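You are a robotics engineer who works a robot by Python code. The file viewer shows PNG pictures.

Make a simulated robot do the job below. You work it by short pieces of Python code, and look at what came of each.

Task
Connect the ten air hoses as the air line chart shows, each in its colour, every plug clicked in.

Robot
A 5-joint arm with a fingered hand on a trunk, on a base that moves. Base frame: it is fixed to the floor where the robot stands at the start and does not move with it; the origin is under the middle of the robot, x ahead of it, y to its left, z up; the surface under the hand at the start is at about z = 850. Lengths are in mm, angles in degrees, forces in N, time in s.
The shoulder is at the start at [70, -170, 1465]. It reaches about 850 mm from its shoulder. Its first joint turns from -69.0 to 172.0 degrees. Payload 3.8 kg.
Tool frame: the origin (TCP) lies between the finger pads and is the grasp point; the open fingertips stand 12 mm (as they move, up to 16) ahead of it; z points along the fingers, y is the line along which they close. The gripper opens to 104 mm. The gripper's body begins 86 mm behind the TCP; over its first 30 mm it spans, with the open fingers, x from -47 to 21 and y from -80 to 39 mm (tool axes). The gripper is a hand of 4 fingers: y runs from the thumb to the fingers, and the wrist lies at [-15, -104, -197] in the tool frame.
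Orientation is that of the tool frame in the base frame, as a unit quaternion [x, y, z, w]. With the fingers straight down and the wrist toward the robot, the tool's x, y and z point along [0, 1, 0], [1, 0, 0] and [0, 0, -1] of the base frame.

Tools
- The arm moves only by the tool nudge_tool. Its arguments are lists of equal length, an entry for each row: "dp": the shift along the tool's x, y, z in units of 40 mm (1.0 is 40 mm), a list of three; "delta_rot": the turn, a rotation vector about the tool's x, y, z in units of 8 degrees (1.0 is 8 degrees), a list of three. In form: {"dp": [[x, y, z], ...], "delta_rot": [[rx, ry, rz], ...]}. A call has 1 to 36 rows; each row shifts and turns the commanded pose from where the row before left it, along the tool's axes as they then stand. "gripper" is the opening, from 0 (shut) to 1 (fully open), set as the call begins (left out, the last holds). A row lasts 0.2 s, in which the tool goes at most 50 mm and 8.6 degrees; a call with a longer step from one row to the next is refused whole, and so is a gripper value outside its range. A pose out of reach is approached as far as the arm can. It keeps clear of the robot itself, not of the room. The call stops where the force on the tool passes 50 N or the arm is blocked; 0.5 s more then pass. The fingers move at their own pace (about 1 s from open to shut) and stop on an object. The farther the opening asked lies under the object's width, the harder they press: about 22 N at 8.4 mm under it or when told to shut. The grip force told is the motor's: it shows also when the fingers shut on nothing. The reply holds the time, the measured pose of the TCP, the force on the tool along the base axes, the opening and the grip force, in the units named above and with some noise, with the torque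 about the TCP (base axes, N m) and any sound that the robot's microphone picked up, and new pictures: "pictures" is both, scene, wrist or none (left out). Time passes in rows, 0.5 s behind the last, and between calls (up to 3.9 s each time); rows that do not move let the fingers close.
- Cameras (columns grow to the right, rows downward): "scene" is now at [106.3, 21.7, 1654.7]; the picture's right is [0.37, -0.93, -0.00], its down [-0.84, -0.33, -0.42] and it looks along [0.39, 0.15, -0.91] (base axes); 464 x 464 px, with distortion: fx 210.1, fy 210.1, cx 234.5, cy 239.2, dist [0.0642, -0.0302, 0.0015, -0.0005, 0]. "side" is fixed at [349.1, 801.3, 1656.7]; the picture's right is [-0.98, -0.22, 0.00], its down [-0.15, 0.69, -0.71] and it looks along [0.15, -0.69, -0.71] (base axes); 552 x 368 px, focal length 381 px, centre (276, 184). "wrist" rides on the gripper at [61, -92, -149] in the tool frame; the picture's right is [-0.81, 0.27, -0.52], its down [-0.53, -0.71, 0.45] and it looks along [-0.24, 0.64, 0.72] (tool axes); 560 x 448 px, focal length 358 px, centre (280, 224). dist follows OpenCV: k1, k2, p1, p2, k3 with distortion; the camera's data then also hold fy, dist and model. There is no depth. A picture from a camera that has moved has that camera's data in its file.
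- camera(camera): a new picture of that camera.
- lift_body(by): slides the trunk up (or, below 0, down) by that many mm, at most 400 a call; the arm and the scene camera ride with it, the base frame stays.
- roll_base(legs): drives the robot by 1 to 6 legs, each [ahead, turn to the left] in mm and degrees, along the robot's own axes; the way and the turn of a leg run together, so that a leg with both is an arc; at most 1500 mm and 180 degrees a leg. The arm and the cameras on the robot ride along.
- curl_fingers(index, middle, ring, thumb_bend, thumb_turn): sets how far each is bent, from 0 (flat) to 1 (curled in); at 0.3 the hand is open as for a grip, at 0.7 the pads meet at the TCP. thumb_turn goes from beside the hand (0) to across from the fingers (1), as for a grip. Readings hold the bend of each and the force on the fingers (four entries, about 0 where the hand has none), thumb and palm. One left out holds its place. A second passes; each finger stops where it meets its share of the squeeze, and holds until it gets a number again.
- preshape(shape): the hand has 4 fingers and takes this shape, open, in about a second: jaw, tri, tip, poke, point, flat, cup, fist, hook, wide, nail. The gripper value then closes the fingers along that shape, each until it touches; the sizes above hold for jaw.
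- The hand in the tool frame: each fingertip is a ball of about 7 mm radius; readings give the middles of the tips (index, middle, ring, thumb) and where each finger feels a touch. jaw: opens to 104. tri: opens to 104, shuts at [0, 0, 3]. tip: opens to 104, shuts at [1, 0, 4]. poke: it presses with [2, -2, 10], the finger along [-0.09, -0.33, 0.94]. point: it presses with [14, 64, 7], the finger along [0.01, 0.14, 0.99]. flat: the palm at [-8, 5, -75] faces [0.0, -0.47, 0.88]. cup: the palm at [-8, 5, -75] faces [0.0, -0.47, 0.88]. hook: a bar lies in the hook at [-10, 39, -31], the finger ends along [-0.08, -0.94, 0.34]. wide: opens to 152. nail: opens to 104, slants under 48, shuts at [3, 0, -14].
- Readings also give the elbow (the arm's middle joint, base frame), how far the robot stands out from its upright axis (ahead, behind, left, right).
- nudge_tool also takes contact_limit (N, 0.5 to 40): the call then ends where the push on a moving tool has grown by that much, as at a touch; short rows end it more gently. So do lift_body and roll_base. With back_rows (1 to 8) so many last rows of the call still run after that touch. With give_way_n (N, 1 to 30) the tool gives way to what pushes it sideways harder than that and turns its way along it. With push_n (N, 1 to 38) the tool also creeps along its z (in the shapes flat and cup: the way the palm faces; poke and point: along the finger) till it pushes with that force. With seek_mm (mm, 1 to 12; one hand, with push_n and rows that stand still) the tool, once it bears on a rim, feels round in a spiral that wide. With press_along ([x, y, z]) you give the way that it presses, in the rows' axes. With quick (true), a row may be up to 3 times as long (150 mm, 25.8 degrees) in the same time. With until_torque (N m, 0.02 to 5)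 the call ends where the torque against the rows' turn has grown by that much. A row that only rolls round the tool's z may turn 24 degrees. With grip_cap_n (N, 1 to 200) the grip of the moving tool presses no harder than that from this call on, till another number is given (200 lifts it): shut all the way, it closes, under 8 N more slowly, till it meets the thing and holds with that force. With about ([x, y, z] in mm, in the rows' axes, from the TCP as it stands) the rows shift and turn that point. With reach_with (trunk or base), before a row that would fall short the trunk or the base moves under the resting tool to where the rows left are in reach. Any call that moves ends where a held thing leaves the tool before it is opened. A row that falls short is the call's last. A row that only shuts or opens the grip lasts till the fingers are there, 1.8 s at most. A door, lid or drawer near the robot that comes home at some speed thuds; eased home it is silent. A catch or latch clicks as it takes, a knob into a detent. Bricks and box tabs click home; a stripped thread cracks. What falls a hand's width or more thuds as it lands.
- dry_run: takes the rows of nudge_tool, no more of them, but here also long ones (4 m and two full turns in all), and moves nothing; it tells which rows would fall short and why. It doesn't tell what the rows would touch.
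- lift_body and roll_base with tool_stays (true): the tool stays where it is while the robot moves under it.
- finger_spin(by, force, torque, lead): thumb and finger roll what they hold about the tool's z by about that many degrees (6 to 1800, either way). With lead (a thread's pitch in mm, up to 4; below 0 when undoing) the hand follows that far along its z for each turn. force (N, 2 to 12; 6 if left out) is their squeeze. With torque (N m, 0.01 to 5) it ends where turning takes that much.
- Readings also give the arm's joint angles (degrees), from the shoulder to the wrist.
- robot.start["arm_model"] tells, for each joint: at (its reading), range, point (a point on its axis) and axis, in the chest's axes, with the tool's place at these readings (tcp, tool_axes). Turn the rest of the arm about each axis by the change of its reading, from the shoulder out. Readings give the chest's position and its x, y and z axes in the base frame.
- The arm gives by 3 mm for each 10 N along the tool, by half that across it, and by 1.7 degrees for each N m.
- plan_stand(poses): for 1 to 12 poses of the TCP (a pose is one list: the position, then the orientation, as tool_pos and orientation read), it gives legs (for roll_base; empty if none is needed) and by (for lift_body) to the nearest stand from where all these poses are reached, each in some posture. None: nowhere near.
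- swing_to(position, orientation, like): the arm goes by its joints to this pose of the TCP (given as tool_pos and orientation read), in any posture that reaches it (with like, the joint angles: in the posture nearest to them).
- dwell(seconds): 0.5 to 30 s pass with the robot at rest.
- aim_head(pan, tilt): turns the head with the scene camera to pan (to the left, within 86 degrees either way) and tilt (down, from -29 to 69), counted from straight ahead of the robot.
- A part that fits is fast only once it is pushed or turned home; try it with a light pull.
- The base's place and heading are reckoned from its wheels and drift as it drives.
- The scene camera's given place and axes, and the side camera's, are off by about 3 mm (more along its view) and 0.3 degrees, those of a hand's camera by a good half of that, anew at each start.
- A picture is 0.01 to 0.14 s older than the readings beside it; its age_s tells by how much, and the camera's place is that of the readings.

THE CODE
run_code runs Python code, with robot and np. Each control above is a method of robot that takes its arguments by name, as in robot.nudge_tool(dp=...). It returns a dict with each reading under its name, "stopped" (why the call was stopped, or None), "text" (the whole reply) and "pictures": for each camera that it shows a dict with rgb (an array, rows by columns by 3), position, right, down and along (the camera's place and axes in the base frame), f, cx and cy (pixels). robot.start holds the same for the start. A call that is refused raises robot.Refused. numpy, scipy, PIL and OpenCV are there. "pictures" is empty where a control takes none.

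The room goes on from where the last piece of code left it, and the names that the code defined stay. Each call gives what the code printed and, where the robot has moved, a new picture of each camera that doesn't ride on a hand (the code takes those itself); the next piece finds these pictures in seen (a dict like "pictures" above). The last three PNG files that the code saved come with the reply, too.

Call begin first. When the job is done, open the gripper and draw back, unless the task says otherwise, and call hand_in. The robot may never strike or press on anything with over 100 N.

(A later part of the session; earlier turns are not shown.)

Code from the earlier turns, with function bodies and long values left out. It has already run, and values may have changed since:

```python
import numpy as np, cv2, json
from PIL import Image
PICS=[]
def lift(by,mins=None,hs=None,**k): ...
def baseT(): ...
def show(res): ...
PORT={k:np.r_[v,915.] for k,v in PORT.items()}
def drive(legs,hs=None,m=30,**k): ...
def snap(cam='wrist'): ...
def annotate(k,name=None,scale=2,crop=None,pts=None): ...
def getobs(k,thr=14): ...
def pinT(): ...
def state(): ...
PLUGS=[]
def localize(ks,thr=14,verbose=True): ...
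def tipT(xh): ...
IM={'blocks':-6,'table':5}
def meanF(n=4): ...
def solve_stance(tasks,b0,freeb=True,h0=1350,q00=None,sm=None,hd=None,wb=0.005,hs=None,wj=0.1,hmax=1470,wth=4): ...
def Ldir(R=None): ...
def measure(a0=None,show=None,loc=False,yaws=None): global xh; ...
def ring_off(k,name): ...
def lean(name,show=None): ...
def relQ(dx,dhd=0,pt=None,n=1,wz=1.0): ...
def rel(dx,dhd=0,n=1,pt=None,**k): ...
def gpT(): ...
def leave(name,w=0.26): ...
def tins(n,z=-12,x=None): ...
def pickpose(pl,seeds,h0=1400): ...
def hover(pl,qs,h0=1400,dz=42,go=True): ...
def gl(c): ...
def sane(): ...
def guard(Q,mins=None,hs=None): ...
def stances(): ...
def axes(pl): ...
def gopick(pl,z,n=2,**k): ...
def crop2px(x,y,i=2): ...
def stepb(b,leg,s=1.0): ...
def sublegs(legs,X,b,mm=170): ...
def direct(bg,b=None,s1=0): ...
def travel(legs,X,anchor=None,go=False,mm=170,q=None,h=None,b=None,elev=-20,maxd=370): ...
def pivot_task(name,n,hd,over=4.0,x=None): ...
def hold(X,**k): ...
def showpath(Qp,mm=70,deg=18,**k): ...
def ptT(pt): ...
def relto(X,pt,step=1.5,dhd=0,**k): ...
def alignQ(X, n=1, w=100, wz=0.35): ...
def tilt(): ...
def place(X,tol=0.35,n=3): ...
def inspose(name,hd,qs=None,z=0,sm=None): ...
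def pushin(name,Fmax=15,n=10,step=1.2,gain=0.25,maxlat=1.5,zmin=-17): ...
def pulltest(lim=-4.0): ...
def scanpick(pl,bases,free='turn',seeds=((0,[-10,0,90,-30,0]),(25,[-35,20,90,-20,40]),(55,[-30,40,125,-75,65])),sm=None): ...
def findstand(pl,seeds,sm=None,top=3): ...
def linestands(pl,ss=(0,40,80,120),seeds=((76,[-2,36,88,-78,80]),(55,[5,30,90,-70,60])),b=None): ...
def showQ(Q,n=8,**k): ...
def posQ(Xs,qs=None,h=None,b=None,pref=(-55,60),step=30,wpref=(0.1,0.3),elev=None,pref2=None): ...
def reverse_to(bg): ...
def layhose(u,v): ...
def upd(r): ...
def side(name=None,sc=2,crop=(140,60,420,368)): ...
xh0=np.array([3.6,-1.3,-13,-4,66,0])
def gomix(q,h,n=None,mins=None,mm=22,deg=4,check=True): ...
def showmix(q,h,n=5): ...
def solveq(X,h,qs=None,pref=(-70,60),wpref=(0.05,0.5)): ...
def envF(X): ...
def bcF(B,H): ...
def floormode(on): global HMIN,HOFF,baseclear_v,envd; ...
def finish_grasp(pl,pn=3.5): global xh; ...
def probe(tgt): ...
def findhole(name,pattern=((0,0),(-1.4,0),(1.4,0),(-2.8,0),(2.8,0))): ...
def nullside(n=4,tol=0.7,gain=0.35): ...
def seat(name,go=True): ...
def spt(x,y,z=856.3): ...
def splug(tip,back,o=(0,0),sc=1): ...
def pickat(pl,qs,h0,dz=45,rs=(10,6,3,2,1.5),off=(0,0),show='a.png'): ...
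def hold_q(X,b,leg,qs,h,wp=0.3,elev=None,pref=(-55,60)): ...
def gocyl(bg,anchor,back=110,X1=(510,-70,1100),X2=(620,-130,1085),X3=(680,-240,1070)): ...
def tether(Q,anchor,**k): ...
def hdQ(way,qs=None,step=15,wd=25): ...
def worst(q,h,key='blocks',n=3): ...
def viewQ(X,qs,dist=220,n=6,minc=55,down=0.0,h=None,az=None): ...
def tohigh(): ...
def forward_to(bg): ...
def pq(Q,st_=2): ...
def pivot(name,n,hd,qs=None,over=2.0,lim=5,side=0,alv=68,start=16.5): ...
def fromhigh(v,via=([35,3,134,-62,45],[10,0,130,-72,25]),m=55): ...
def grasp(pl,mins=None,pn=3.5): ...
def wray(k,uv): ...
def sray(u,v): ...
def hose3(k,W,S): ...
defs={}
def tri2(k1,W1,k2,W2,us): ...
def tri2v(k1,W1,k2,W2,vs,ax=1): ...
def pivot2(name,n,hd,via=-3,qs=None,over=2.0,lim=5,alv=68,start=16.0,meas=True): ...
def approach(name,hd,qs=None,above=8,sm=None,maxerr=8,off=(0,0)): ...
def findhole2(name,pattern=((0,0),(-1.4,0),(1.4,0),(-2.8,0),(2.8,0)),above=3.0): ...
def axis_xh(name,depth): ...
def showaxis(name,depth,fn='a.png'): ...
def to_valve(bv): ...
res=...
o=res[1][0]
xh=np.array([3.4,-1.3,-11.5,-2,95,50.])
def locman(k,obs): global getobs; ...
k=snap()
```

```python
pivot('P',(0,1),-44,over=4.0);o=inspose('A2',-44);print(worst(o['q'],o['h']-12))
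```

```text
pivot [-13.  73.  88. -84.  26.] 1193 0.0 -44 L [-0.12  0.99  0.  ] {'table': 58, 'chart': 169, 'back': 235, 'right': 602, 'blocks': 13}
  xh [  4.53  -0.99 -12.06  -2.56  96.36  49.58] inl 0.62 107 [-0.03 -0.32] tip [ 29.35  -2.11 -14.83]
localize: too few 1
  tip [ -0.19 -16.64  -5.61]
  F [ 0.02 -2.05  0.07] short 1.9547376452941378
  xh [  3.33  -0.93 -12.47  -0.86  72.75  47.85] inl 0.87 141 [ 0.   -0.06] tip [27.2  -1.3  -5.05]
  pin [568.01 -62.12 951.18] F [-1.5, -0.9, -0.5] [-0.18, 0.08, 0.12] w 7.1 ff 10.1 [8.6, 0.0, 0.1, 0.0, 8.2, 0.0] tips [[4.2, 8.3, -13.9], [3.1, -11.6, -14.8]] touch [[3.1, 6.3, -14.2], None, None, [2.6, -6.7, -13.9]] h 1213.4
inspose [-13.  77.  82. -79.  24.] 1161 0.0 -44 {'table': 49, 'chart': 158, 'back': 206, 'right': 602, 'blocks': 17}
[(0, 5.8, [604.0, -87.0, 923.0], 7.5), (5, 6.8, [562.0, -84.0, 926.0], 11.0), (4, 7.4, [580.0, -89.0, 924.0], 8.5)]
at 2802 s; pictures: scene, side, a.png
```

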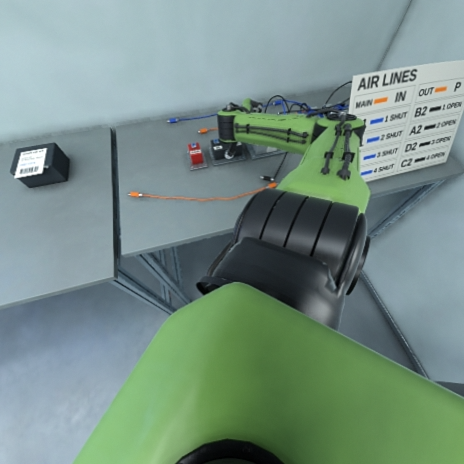

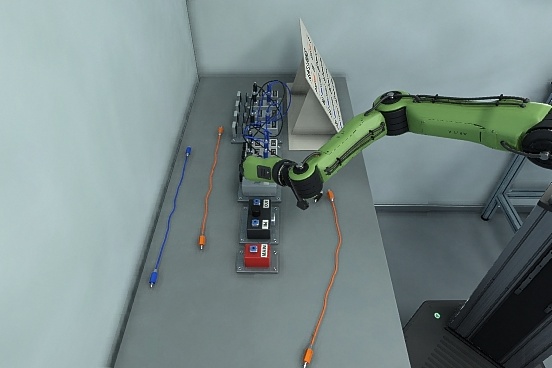

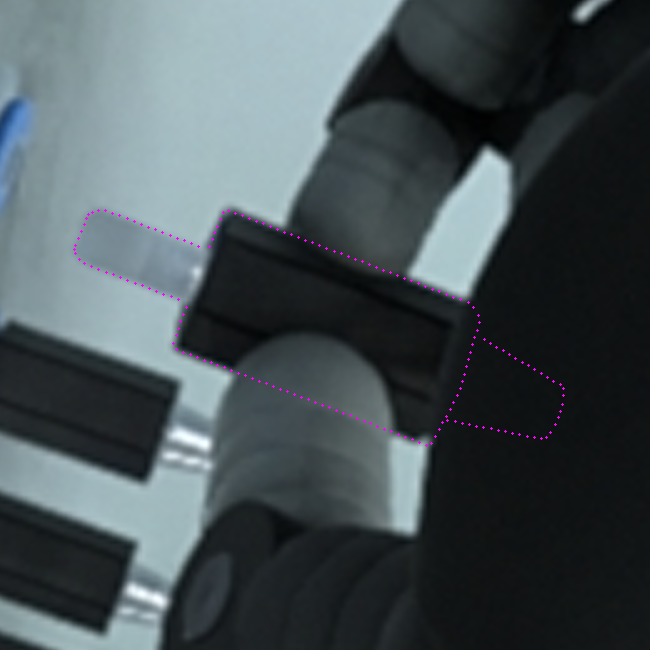

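```python
import inspect
print(xh, pinT(), baseT())
```

```text
[  3.33  -0.93 -12.47  -0.86  72.75  47.85] [568.01 -62.12 951.18] [-184.3   206.57   46.02]
at 2802 s; pictures: none, as the robot has not moved
```

```python
approach('A2',-44)
k,im=measure()
print(xh,tipT(xh)-PORT['A2'],tilt())
annotate(k,'a.png',1.5)
Image.fromarray(annotate(k,None,4,(170,170,350,340))).save('b.png')
```

```text
inspose [-13.  77.  82. -79.  24.] 1161 0.0 -44 {'table': 49, 'chart': 158, 'back': 206, 'right': 602, 'blocks': 17}
  xh [  4.51  -0.75 -12.67   2.53  75.83  43.02] inl 0.82 144 [-0.01 -0.15] tip [28.72  0.36 -6.56]
[  4.51  -0.75 -12.67   2.53  75.83  43.02] [1.24 2.01 5.52] 4.721548947486284
at 2806 s; pictures: scene, side, a.png, b.png
```

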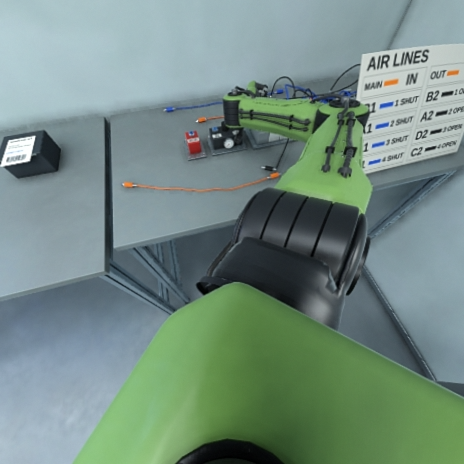

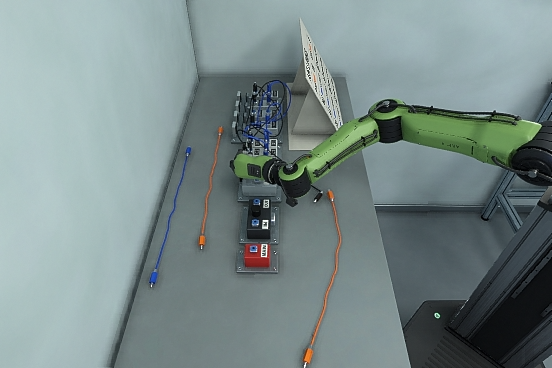

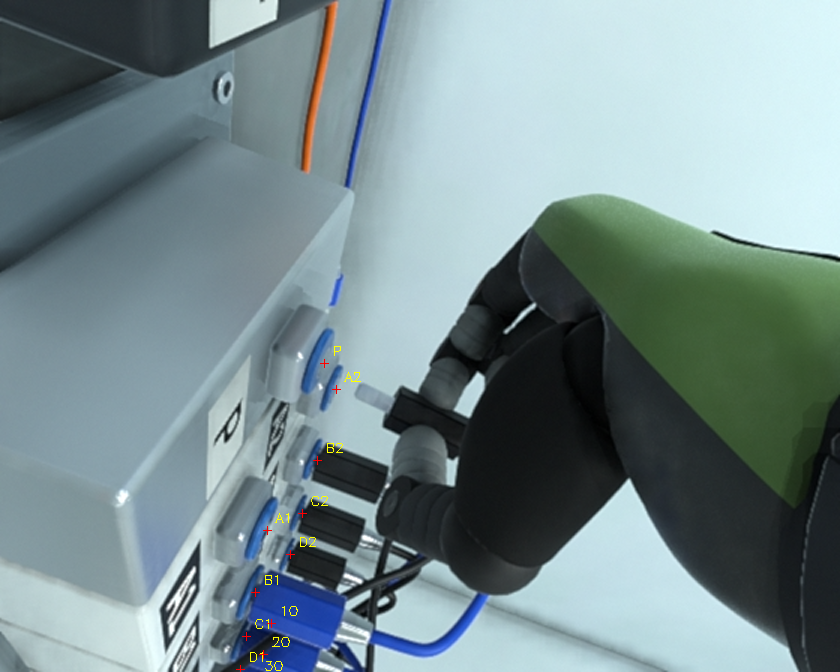

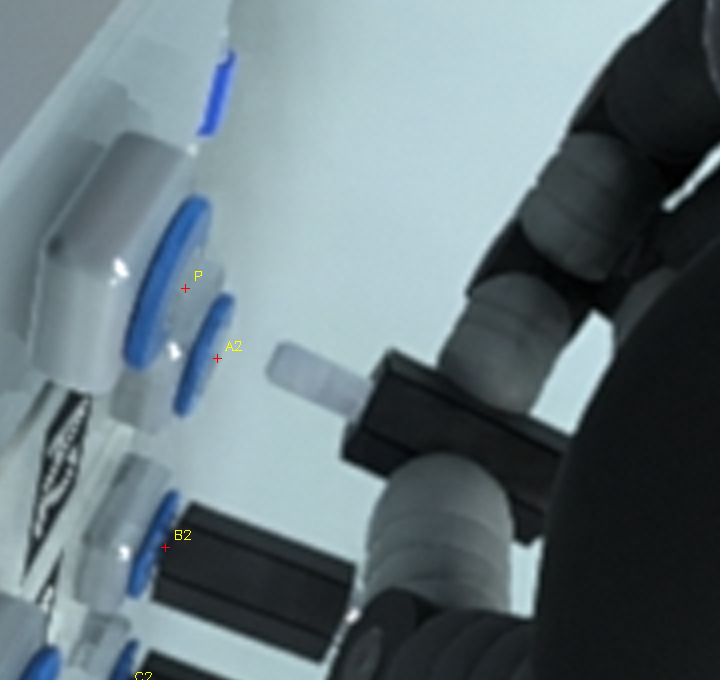

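```python
ok,tgt=findhole('A2');print(ok,tgt,tipT(xh)-PORT['A2'],meanF(3))
k=snap();Image.fromarray(annotate(k,None,4,(170,170,350,340))).save('b.png')
```

```text
xh [  4.85  -0.69 -12.42   3.58  74.41  35.8 ] inl 0.85 149 [-0.02 -0.24] tip [28.88  0.87 -5.71]
  rings 5 [-0.05 -0.06  0.  ]
  xh [  4.9   -0.75 -12.46   3.88  74.35  31.16] inl 0.84 150 [-0.01 -0.3 ] tip [28.92  0.94 -5.73]
  rings 5 [0.13 0.12 0.  ]
  xh [  4.34  -0.74 -12.11   3.19  72.74  27.92] inl 0.86 147 [-0.   -0.37] tip [28.18  0.66 -4.7 ]
  rings 5 [0.02 0.21 0.  ]
 try 0 0 resid [-0.14 -0.99] z -1.05 True
   probe -1.6 [ 0.17 -0.23  2.32]
  xh [  4.09  -0.54 -12.16   1.77  69.6   29.4 ] inl 0.85 151 [ 0.01 -0.39] tip [27.51  0.24 -3.46]
  rings 5 [0.1  0.33 0.  ]
  xh [  4.63  -0.39 -11.83   2.91  71.88  26.66] inl 0.86 154 [ 0.   -0.37] tip [28.36  0.88 -4.06]
  rings 6 [0.31 0.27 0.  ]
  xh [  4.68  -0.51 -12.03   2.76  72.1   27.76] inl 0.86 151 [ 0.01 -0.38] tip [28.44  0.69 -4.36]
  rings 6 [-0.06  0.11  0.  ]
 try -1.4 0 resid [ 0.21 -0.12] z -2.09 True
   probe -1.79 [0.55 0.27 2.88]
  xh [  4.73  -0.51 -12.09   2.83  72.28  30.02] inl 0.86 152 [ 0.   -0.37] tip [28.51  0.73 -4.49]
  rings 6 [-0.27  0.17  0.  ]
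  xh [  4.71  -0.51 -12.11   3.08  72.05  30.56] inl 0.86 153 [-0.   -0.34] tip [28.45  0.84 -4.41]
  rings 6 [-0.16  0.11  0.  ]
 try 1.4 0 resid [0.17 0.05] z -1.48 True
   probe -2.58 [ 1.14 -0.58  5.51]
  xh [  4.63  -0.38 -11.92   2.84  72.34  31.74] inl 0.85 151 [ 0.   -0.33] tip [28.42  0.86 -4.34]
  rings 6 [0.44 0.68 0.  ]
  xh [  4.78  -0.46 -12.05   2.67  72.88  34.  ] inl 0.84 152 [-0.   -0.32] tip [28.64  0.71 -4.7 ]
  rings 5 [0.74 0.29 0.  ]
 try -2.8 0 resid [ 0.03 -0.07] z -0.78 True
   probe -1.58 [ 0.39 -0.44  3.53]
  xh [  5.28  -0.59 -12.24   4.19  75.62  35.07] inl 0.84 158 [-0.01 -0.3 ] tip [29.43  1.24 -6.04]
  rings 5 [-0.83 -0.24  0.  ]
  xh [  5.26  -0.55 -12.12   4.31  75.89  31.72] inl 0.85 155 [-0.01 -0.26] tip [29.44  1.33 -6.04]
  rings 4 [-0.04 -0.05  0.  ]
 try 2.8 0 resid [0.44 0.1 ] z -4.11 True
True [595.89 -90.77 909.47] [ 2.22 -2.43 -4.11] [ 0.67  0.18 -0.79]
at 2846 s; pictures: scene, side, b.png
```

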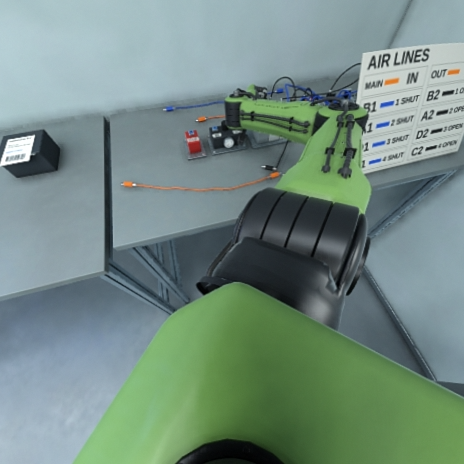

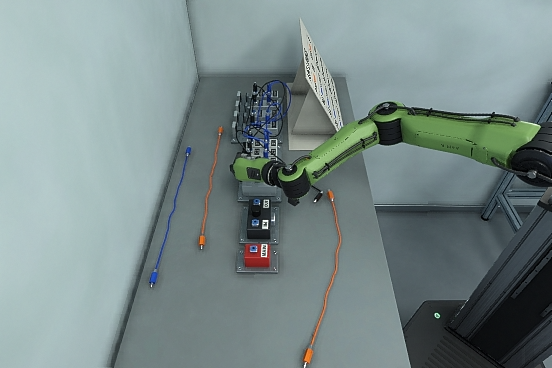

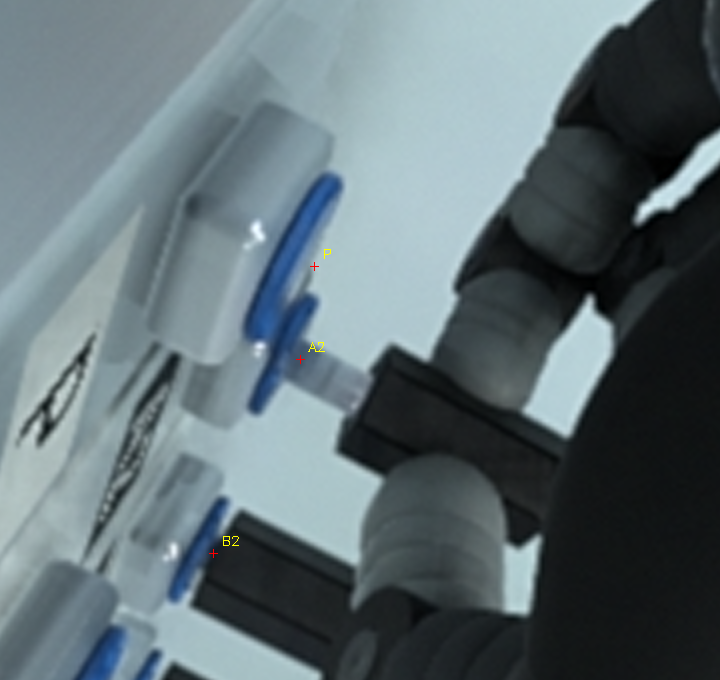

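```python
print(seat('A2'),PLUGS)
```

```text
[ 1.37 -2.32 -5.79] [ 1.12 -0.06  1.51] [12.5, 11.2] 7.0 [3.3, 5.6, -14.3] [3.1, -7.1, -14.5] 
   [ 2.04 -1.53 -5.99] [ 0.6  -0.04  2.7 ] [12.3, 11.4] 7.0 [2.4, 6.1, -14.8] [3.3, -6.8, -14.5] 
   [ 2.97 -1.82 -6.45] [0.46 0.16 4.04] [12.3, 11.8] 7.0 [2.6, 5.9, -14.1] [2.6, -7.3, -14.4] 
   [ 3.11 -1.32 -6.91] [0.77 0.23 5.26] [12.2, 11.9] 7.0 [3.3, 5.5, -13.9] [3.0, -6.6, -15.0] 
   [ 2.99 -1.55 -7.78] [0.76 0.38 6.19] [12.4, 12.0] 7.0 [2.9, 6.1, -14.5] [3.3, -6.9, -14.6] 
   [ 3.03 -1.34 -8.35] [0.55 0.61 7.41] [12.1, 12.2] 7.3 [2.8, 6.0, -14.0] [2.0, -7.0, -14.3] 
  null [-0.15  0.21  6.44] [598.8  -90.21 928.21]
   [ 3.   -1.1  -8.98] [ 0.43 -0.01  7.81] [14.3, 14.0] 7.4 [3.4, 6.2, -14.1] [3.2, -6.6, -14.3] 
   [ 2.54  0.18 -9.19] [ 0.87 -0.84 11.22] [14.9, 14.2] 7.3 [3.9, 5.7, -13.7] [2.2, -6.6, -14.7] 
   [  3.47  -1.17 -10.2 ] [-1.31  0.04 12.83] [13.0, 15.7] 7.6 [3.8, 5.5, -13.8] [2.7, -7.4, -15.3] 
  null [0.12 0.26 9.29] [598.51 -89.66 928.94]
   [ 2.04 -0.83 -9.84] [-2.21 -0.71 11.42] [13.0, 15.5] 7.6 [5.0, 5.7, -13.6] [2.0, -6.9, -15.4] 
   [  1.38  -0.55 -11.24] [-0.11 -0.58 13.55] [14.0, 15.1] 7.6 [4.5, 6.3, -14.5] [3.2, -7.0, -15.4] 
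   [  1.53  -0.97 -11.27] [-1.53  0.13 13.56] [13.4, 15.8] 7.7 [4.5, 5.9, -13.7] [2.8, -6.1, -15.1] 
   [  1.26  -1.   -11.19] [-0.35 -0.37 15.52] [14.2, 15.3] 7.7 [3.6, 6.0, -13.4] [2.5, -7.0, -15.4] 
  null [ 0.17 -0.35 14.05] [596.73 -90.05 925.5 ]
   [  1.    -0.79 -11.87] [-0.16  0.12 13.85] [13.5, 13.9] 7.3 [4.3, 6.0, -13.4] [2.3, -6.8, -14.9] 
   [  0.47   0.22 -14.35] [-1.38  0.62  9.99] [13.4, 14.0] 7.0 [4.3, 6.0, -13.9] [4.3, -7.3, -15.1] snap
  pull [-0.41  4.32 -5.52] rose 1.2 [15.2, 14.8] 7.3
  left [ 0.08 -0.04 -0.16]
True ['D2', 'D1', '3S', '3O', 'C2', 'C1', '4S', '4O', 'B2', 'B1', '1S', '1O', 'A2']
at 2890 s; pictures: scene, side, a.png, b.png
```

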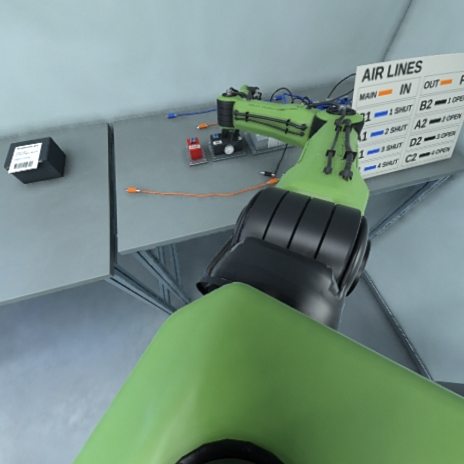

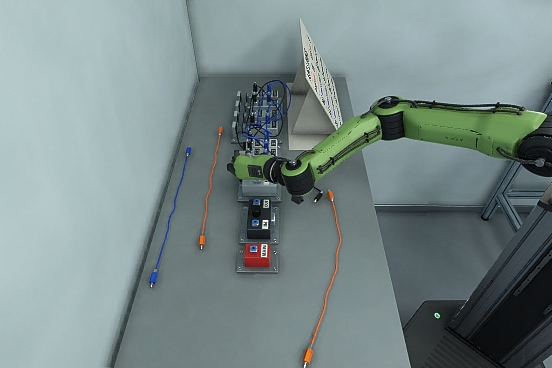

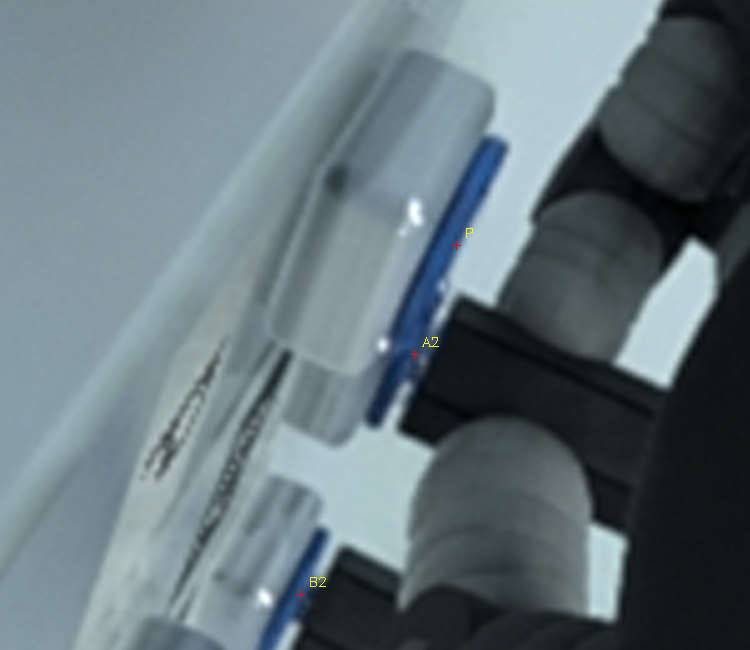

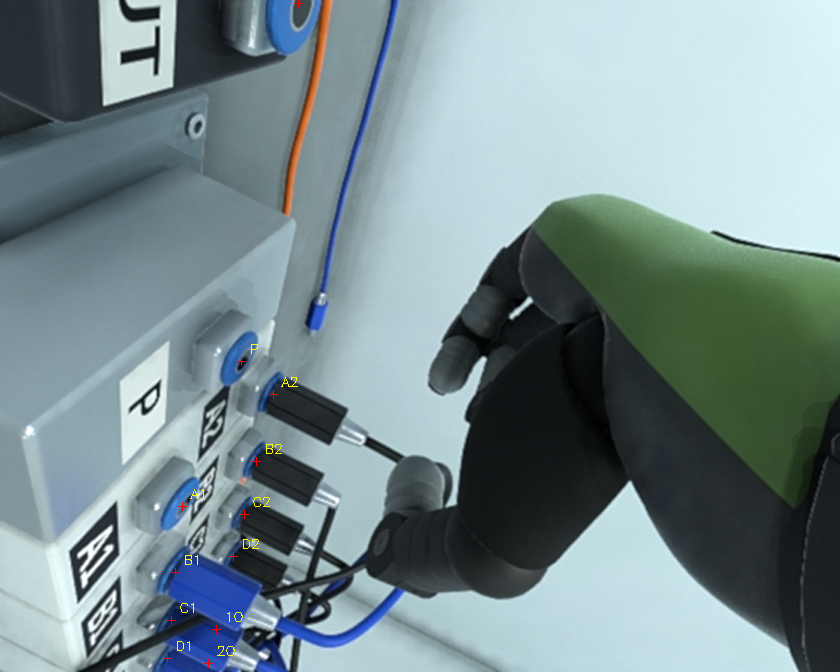

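```python
def src(*names):
    for f in names:
        try:
            s=inspect.getsource(globals()[f])
            if not s.lstrip().startswith('def '+f): raise Exception('mismatch')
            print(s)
        except Exception as e:
            try: print('(defs)',defs[f][1])
            except Exception as e2: print(f,'ERR',e,e2)
src('tohigh','fromhigh','drive','forward_to','reverse_to','direct','travel','to_valve','posQ','hdQ','viewQ','hover','gopick','grasp','finish_grasp','pickat','fit_table','tpick','scanpick','findstand','showmix','gomix','goto','lift','hold','clr','worst','splug','spt','side','localize','pivot','pivot2','pivot_task','tins','solve_stance','legs_clear')
```

```text
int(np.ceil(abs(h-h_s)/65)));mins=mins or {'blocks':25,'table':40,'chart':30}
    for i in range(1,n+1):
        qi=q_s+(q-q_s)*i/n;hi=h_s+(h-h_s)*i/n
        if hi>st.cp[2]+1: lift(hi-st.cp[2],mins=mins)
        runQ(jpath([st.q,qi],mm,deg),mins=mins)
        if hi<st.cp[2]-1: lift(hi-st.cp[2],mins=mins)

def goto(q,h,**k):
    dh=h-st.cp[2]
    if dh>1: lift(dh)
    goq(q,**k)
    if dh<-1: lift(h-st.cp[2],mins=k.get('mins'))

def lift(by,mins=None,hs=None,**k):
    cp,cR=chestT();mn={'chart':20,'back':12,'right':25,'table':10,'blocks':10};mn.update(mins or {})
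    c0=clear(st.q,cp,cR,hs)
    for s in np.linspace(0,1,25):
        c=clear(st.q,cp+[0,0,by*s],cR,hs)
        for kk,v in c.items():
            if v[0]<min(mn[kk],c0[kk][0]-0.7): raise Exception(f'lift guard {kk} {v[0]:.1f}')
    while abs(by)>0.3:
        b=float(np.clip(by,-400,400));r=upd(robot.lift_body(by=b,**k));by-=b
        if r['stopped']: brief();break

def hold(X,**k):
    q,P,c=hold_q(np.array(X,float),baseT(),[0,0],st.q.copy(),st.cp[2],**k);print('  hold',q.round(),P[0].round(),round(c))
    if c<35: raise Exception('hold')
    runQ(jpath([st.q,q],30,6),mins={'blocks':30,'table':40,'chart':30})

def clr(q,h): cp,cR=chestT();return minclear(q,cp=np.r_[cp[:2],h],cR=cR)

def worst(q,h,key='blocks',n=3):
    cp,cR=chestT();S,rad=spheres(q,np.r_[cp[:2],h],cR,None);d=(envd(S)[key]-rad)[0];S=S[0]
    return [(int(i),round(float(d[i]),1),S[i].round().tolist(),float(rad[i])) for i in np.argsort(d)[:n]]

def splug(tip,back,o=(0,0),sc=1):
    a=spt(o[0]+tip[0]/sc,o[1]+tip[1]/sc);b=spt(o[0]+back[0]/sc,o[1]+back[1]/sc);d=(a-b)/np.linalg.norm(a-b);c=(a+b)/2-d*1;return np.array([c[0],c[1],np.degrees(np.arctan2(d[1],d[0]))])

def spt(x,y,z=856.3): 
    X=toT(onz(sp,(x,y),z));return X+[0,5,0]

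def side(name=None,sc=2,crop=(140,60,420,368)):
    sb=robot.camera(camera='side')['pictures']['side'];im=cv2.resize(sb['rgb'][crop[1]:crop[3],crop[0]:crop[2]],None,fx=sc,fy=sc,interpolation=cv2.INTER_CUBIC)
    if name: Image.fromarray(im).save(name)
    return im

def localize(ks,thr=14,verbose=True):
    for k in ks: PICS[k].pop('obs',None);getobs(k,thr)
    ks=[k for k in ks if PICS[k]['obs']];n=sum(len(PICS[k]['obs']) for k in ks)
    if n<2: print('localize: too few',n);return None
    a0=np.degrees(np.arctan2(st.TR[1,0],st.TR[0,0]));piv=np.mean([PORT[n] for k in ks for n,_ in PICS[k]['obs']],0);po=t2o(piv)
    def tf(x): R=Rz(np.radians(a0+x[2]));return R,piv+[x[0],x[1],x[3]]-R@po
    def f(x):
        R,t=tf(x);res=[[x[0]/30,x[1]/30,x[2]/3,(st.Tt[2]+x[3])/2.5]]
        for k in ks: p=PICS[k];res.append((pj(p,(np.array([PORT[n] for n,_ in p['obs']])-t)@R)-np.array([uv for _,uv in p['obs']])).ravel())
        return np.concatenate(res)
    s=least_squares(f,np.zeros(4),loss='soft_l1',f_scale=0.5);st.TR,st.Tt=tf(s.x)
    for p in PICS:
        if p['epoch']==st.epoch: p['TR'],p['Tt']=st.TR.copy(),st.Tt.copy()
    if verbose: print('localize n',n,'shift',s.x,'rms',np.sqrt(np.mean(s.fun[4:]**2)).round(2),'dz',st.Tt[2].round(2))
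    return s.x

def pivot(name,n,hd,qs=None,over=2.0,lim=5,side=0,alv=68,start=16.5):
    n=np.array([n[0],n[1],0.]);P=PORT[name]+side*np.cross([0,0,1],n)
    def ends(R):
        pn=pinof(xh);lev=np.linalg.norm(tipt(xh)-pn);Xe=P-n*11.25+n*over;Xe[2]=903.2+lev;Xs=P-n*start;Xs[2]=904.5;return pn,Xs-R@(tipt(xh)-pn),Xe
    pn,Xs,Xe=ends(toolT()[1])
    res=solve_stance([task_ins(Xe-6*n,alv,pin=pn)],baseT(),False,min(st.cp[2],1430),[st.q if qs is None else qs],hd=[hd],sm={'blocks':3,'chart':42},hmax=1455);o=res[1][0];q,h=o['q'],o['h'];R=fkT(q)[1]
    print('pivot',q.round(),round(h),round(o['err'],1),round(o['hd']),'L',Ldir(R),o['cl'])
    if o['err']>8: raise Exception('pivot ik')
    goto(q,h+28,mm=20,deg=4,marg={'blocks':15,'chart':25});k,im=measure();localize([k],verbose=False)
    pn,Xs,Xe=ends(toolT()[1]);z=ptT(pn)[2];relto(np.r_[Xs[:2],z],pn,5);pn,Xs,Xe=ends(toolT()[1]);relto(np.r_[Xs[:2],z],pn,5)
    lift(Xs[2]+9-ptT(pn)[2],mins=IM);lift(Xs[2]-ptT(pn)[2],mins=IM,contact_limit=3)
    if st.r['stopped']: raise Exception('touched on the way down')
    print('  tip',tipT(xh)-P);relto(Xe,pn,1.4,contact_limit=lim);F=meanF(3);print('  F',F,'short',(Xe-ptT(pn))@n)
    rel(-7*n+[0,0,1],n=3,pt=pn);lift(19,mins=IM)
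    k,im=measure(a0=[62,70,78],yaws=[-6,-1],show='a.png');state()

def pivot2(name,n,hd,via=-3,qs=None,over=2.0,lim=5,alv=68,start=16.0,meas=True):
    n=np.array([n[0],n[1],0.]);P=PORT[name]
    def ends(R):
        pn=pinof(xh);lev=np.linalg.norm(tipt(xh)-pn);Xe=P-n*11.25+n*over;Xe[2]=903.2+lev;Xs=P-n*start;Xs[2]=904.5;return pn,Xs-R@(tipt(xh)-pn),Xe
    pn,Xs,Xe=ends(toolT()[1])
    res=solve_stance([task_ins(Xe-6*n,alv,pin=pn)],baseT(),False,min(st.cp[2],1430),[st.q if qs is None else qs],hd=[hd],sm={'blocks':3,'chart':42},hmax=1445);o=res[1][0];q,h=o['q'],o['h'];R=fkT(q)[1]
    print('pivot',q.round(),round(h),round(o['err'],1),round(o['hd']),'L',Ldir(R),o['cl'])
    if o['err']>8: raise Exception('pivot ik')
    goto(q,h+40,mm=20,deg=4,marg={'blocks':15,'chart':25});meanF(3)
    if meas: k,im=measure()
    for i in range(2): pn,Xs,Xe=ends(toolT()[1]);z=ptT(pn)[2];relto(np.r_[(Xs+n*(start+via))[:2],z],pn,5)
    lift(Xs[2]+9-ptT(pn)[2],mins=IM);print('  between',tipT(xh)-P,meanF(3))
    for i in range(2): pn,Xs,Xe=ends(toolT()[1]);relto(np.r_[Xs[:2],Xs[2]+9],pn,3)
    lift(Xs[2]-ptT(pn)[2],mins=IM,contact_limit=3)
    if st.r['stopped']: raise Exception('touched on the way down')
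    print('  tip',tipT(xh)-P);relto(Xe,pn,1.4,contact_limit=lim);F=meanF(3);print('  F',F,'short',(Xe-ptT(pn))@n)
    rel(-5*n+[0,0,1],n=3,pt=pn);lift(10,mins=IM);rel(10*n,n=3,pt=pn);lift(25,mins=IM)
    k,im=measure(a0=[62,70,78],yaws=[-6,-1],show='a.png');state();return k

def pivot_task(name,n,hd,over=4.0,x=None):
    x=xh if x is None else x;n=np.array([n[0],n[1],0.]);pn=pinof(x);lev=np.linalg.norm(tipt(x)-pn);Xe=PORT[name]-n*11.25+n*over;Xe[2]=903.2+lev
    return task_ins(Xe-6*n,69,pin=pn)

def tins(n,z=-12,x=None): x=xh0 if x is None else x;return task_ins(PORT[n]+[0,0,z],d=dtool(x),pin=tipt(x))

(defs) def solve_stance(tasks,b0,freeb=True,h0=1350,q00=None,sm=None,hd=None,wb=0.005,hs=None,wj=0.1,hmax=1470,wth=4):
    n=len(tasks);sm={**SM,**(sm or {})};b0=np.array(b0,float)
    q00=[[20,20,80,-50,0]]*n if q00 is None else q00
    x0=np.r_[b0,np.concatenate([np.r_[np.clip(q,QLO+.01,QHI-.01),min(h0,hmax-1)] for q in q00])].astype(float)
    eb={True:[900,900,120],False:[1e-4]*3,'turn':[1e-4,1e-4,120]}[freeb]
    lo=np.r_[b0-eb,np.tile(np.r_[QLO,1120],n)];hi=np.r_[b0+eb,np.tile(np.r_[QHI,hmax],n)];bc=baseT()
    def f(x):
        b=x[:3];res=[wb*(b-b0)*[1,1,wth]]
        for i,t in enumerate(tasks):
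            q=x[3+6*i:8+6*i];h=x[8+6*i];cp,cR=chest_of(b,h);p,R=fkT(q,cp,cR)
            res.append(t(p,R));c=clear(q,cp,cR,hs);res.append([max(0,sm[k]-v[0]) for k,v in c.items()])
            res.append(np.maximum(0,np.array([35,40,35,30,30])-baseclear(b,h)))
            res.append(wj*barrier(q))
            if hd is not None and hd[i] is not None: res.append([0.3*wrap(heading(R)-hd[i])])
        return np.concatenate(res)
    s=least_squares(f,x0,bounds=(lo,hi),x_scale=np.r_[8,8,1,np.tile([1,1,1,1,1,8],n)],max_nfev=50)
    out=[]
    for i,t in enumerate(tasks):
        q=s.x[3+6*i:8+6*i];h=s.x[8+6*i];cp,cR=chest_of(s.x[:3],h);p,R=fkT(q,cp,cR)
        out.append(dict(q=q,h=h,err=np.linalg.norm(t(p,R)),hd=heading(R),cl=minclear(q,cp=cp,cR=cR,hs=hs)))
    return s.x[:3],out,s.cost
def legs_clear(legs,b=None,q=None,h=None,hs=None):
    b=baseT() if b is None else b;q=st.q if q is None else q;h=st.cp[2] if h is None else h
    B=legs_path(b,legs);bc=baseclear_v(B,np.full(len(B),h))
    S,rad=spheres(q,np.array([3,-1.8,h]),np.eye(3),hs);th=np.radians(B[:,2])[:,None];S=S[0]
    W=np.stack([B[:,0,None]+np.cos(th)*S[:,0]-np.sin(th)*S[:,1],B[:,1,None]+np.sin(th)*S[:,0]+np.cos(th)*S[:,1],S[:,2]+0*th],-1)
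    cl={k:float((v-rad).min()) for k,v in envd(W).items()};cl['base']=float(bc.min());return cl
at 2890 s; pictures: none, as the robot has not moved
```

```python
src('tohigh','fromhigh','drive','forward_to','reverse_to','direct','travel','to_valve','posQ','hdQ','viewQ')
```

```text
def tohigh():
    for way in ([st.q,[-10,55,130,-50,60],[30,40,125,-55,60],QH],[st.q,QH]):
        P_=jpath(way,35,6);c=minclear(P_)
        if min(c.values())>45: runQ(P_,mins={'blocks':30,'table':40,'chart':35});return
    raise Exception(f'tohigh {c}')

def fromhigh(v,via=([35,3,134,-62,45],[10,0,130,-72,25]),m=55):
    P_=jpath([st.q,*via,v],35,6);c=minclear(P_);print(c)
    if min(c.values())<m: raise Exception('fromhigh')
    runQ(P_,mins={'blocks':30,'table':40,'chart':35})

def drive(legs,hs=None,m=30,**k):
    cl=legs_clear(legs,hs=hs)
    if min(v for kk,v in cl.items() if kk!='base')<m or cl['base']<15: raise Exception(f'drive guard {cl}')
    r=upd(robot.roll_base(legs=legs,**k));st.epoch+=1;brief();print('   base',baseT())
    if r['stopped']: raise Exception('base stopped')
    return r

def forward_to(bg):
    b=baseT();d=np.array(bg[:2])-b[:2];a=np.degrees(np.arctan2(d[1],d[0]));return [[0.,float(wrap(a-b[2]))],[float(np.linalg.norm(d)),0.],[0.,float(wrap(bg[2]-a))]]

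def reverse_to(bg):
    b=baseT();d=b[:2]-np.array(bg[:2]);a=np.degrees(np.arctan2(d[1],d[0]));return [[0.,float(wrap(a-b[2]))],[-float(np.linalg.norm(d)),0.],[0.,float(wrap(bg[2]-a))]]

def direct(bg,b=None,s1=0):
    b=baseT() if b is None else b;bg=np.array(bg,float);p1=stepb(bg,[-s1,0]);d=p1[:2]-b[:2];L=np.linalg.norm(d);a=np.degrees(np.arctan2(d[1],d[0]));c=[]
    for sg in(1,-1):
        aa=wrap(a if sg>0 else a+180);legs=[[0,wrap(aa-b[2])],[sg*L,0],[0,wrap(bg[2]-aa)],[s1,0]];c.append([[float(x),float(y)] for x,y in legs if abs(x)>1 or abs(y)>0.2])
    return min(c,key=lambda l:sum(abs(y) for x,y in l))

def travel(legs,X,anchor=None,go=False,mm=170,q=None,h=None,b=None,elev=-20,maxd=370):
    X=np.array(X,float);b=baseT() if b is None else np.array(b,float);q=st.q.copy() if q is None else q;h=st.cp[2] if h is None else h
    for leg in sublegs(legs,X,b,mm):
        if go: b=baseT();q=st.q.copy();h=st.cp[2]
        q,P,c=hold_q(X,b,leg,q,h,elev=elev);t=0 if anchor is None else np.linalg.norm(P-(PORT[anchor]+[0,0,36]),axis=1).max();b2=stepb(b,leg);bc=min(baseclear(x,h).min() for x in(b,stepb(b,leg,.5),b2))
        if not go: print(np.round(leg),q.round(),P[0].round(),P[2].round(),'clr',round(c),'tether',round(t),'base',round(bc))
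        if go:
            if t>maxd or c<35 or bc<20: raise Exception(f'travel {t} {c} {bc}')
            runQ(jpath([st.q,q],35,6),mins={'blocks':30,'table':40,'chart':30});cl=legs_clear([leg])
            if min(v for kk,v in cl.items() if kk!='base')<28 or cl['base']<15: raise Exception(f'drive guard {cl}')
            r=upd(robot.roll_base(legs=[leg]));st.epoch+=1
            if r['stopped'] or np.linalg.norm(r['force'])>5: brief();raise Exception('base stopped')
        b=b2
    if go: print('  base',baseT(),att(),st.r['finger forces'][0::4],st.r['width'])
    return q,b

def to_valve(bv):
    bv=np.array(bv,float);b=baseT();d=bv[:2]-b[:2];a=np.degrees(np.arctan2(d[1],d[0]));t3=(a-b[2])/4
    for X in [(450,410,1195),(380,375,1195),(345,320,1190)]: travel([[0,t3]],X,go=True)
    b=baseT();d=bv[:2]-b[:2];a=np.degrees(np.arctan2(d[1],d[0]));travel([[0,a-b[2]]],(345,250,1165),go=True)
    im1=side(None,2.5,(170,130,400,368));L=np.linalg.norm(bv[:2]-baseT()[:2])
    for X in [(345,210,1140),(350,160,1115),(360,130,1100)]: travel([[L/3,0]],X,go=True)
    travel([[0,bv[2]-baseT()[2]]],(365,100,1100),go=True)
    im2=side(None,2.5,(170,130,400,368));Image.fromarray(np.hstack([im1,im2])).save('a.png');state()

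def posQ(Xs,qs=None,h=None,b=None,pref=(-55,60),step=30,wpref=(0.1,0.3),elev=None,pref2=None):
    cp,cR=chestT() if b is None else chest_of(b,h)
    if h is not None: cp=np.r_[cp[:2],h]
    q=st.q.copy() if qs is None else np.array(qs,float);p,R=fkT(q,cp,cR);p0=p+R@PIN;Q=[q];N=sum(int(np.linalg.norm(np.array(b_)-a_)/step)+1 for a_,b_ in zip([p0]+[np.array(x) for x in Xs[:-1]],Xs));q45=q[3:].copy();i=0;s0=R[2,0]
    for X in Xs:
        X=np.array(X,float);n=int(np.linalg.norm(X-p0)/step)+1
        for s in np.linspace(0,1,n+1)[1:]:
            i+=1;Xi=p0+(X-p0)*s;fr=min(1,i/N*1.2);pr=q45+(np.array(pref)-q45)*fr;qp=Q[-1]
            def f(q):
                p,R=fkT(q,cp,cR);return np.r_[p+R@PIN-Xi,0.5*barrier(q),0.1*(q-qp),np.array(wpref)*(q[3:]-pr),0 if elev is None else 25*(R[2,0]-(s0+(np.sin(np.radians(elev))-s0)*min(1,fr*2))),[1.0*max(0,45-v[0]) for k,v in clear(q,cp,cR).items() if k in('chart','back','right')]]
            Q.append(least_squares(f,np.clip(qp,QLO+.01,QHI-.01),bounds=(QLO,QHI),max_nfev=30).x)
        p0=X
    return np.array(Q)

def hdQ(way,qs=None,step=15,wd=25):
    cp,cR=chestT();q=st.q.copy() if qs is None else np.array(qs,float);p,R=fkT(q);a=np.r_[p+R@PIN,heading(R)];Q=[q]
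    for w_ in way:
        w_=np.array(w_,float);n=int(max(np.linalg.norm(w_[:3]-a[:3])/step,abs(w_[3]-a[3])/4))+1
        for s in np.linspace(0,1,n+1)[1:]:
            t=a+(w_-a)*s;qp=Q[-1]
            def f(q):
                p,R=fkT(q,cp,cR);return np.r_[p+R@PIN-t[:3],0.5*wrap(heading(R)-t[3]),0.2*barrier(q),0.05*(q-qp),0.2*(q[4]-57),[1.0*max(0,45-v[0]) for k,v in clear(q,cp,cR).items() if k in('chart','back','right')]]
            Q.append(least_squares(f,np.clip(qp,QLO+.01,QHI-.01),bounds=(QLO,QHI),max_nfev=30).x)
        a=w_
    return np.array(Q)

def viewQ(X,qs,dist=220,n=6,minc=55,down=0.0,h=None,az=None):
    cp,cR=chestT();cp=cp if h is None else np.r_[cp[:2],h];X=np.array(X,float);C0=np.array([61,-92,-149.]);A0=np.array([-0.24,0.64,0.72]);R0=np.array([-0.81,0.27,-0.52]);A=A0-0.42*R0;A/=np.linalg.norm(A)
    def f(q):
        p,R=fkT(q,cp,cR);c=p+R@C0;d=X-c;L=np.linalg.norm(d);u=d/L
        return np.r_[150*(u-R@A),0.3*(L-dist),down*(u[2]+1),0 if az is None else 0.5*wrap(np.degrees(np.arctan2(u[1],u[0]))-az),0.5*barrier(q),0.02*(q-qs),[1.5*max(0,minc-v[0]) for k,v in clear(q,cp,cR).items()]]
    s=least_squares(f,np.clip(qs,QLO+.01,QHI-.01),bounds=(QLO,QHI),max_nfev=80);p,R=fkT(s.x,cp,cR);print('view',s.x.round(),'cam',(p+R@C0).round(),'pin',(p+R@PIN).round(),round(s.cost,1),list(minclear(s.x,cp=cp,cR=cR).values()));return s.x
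at 2890 s; pictures: none, as the robot has not moved
```

```python
src('hover','gopick','grasp','finish_grasp','pickat','fit_table','tpick','scanpick','findstand','showmix','gomix')
```

```text
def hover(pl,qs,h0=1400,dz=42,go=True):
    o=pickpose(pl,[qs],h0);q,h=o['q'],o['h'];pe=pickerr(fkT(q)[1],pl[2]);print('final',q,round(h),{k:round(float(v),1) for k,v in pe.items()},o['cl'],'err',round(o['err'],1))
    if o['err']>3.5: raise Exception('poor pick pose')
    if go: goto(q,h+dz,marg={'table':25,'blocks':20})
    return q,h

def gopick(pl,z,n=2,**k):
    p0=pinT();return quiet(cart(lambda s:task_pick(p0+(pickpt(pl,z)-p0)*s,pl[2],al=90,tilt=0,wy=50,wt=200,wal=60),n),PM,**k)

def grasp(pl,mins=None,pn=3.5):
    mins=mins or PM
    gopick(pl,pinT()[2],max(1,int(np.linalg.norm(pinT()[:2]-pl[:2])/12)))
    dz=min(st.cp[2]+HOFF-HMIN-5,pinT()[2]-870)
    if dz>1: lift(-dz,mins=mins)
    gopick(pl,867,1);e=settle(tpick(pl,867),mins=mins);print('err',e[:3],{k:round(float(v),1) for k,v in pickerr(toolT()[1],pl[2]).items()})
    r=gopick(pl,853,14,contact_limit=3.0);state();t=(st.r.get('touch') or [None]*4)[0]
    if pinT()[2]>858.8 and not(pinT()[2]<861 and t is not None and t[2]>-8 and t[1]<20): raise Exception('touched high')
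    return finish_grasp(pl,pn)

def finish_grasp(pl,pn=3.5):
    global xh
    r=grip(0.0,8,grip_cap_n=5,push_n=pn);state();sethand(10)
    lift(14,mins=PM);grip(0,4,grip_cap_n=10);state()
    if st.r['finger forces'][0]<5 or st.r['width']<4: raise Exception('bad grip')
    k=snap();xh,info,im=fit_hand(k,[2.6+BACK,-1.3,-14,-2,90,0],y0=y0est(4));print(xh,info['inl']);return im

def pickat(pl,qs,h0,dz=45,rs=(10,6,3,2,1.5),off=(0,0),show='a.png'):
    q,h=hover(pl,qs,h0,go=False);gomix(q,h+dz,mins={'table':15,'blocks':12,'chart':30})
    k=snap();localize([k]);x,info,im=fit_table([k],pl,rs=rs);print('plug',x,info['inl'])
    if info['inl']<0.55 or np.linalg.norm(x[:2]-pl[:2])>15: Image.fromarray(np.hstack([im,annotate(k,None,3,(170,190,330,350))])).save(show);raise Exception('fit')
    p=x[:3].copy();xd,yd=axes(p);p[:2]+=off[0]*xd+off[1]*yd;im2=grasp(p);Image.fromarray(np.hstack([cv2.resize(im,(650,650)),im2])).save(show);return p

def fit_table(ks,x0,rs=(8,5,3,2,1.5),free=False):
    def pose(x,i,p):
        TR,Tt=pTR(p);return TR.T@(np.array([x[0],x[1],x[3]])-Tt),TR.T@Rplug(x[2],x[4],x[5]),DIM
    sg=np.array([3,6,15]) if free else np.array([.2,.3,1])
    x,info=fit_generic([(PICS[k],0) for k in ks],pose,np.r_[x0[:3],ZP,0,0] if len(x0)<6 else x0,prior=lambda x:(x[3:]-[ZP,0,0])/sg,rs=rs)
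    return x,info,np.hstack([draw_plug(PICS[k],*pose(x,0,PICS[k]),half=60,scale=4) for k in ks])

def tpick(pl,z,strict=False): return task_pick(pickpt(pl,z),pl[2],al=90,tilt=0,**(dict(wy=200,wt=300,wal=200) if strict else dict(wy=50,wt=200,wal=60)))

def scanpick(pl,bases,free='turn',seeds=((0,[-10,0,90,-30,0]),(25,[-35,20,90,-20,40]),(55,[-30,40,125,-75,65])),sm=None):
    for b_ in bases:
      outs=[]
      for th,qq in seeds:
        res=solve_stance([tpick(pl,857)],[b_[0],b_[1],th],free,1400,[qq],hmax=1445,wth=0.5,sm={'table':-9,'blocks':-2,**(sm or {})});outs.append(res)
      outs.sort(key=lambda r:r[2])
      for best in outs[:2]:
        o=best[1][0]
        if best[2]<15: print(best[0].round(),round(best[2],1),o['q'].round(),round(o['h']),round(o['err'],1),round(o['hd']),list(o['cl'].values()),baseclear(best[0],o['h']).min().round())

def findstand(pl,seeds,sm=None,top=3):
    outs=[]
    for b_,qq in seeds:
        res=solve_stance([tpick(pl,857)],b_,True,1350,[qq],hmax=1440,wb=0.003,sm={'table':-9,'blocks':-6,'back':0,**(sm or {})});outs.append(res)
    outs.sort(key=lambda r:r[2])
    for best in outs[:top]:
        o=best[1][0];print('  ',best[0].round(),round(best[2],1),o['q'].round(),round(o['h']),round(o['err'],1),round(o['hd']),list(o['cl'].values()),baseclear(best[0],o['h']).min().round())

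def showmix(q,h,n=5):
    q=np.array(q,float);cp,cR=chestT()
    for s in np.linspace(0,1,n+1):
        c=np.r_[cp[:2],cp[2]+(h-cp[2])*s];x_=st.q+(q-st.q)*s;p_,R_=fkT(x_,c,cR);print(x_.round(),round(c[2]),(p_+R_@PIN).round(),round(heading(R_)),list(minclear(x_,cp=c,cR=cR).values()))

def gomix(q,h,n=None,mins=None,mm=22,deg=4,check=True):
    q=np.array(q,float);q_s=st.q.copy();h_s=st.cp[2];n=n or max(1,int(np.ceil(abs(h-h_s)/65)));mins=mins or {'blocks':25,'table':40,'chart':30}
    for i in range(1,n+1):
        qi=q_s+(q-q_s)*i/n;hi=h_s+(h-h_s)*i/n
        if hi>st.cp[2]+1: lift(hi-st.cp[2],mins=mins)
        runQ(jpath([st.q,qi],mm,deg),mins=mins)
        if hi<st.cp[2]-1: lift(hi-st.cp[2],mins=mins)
at 2890 s; pictures: none, as the robot has not moved
```

```python
rel(Ldir()*25+[0,0,10],n=3);lift(120,mins=IM);state()
k=snap();annotate(k,'a.png',1.5)
side('b.png',3)
plb=np.array([803,241,88.])
scanpick(plb,[(125,67),(130,61),(120,90)],sm={'back':0})
for p in ([775,241,88.],[760,241,88.]):
    print(p);scanpick(np.array(p),[(125,67),(130,61)])
```

```text
pin [ 588.56  -39.65 1093.37] F [-0.1, -0.3, -0.3] None w 28.0 ff 0.0 [0.1, 0.0, 0.1, 0.1, 0.0, 0.1] tips [[1.4, 20.4, -13.7], [2.8, -22.7, -15.3]] touch None h 1315.9
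[775, 241, 88.0]
[125.  67.  60.] 0.0 [  6.  33.  83. -71.  64.] 1348 0.0 -2 [-1, 190, 20, 684, 71] 38.0
[125.  67.  58.] 0.0 [  7.  32.  85. -74.  62.] 1333 0.0 -2 [-1, 188, 20, 683, 66] 40.0
[130.  61.  57.] 0.0 [  9.  32.  90. -79.  60.] 1305 0.0 -2 [-1, 184, 20, 678, 45] 37.0
[130.  61.  56.] 0.0 [ 10.  31.  92. -82.  58.] 1286 0.0 -2 [-1, 185, 20, 679, 32] 39.0
[760, 241, 88.0]
[125.  67.  59.] 0.0 [  4.  33.  89. -76.  64.] 1328 0.0 -2 [-1, 182, 35, 674, 57] 39.0
[125.  67.  59.] 0.0 [  5.  32.  90. -77.  63.] 1321 0.0 -2 [-1, 182, 35, 674, 57] 40.0
[130.  61.  58.] 0.0 [  7.  32.  95. -83.  61.] 1293 0.0 -2 [-1, 179, 35, 672, 36] 37.0
[130.  61.  56.] 0.0 [  9.  31.  97. -86.  59.] 1274 0.0 -2 [-1, 181, 35, 674, 23] 39.0
at 2894 s; pictures: scene, side, a.png, b.png
```

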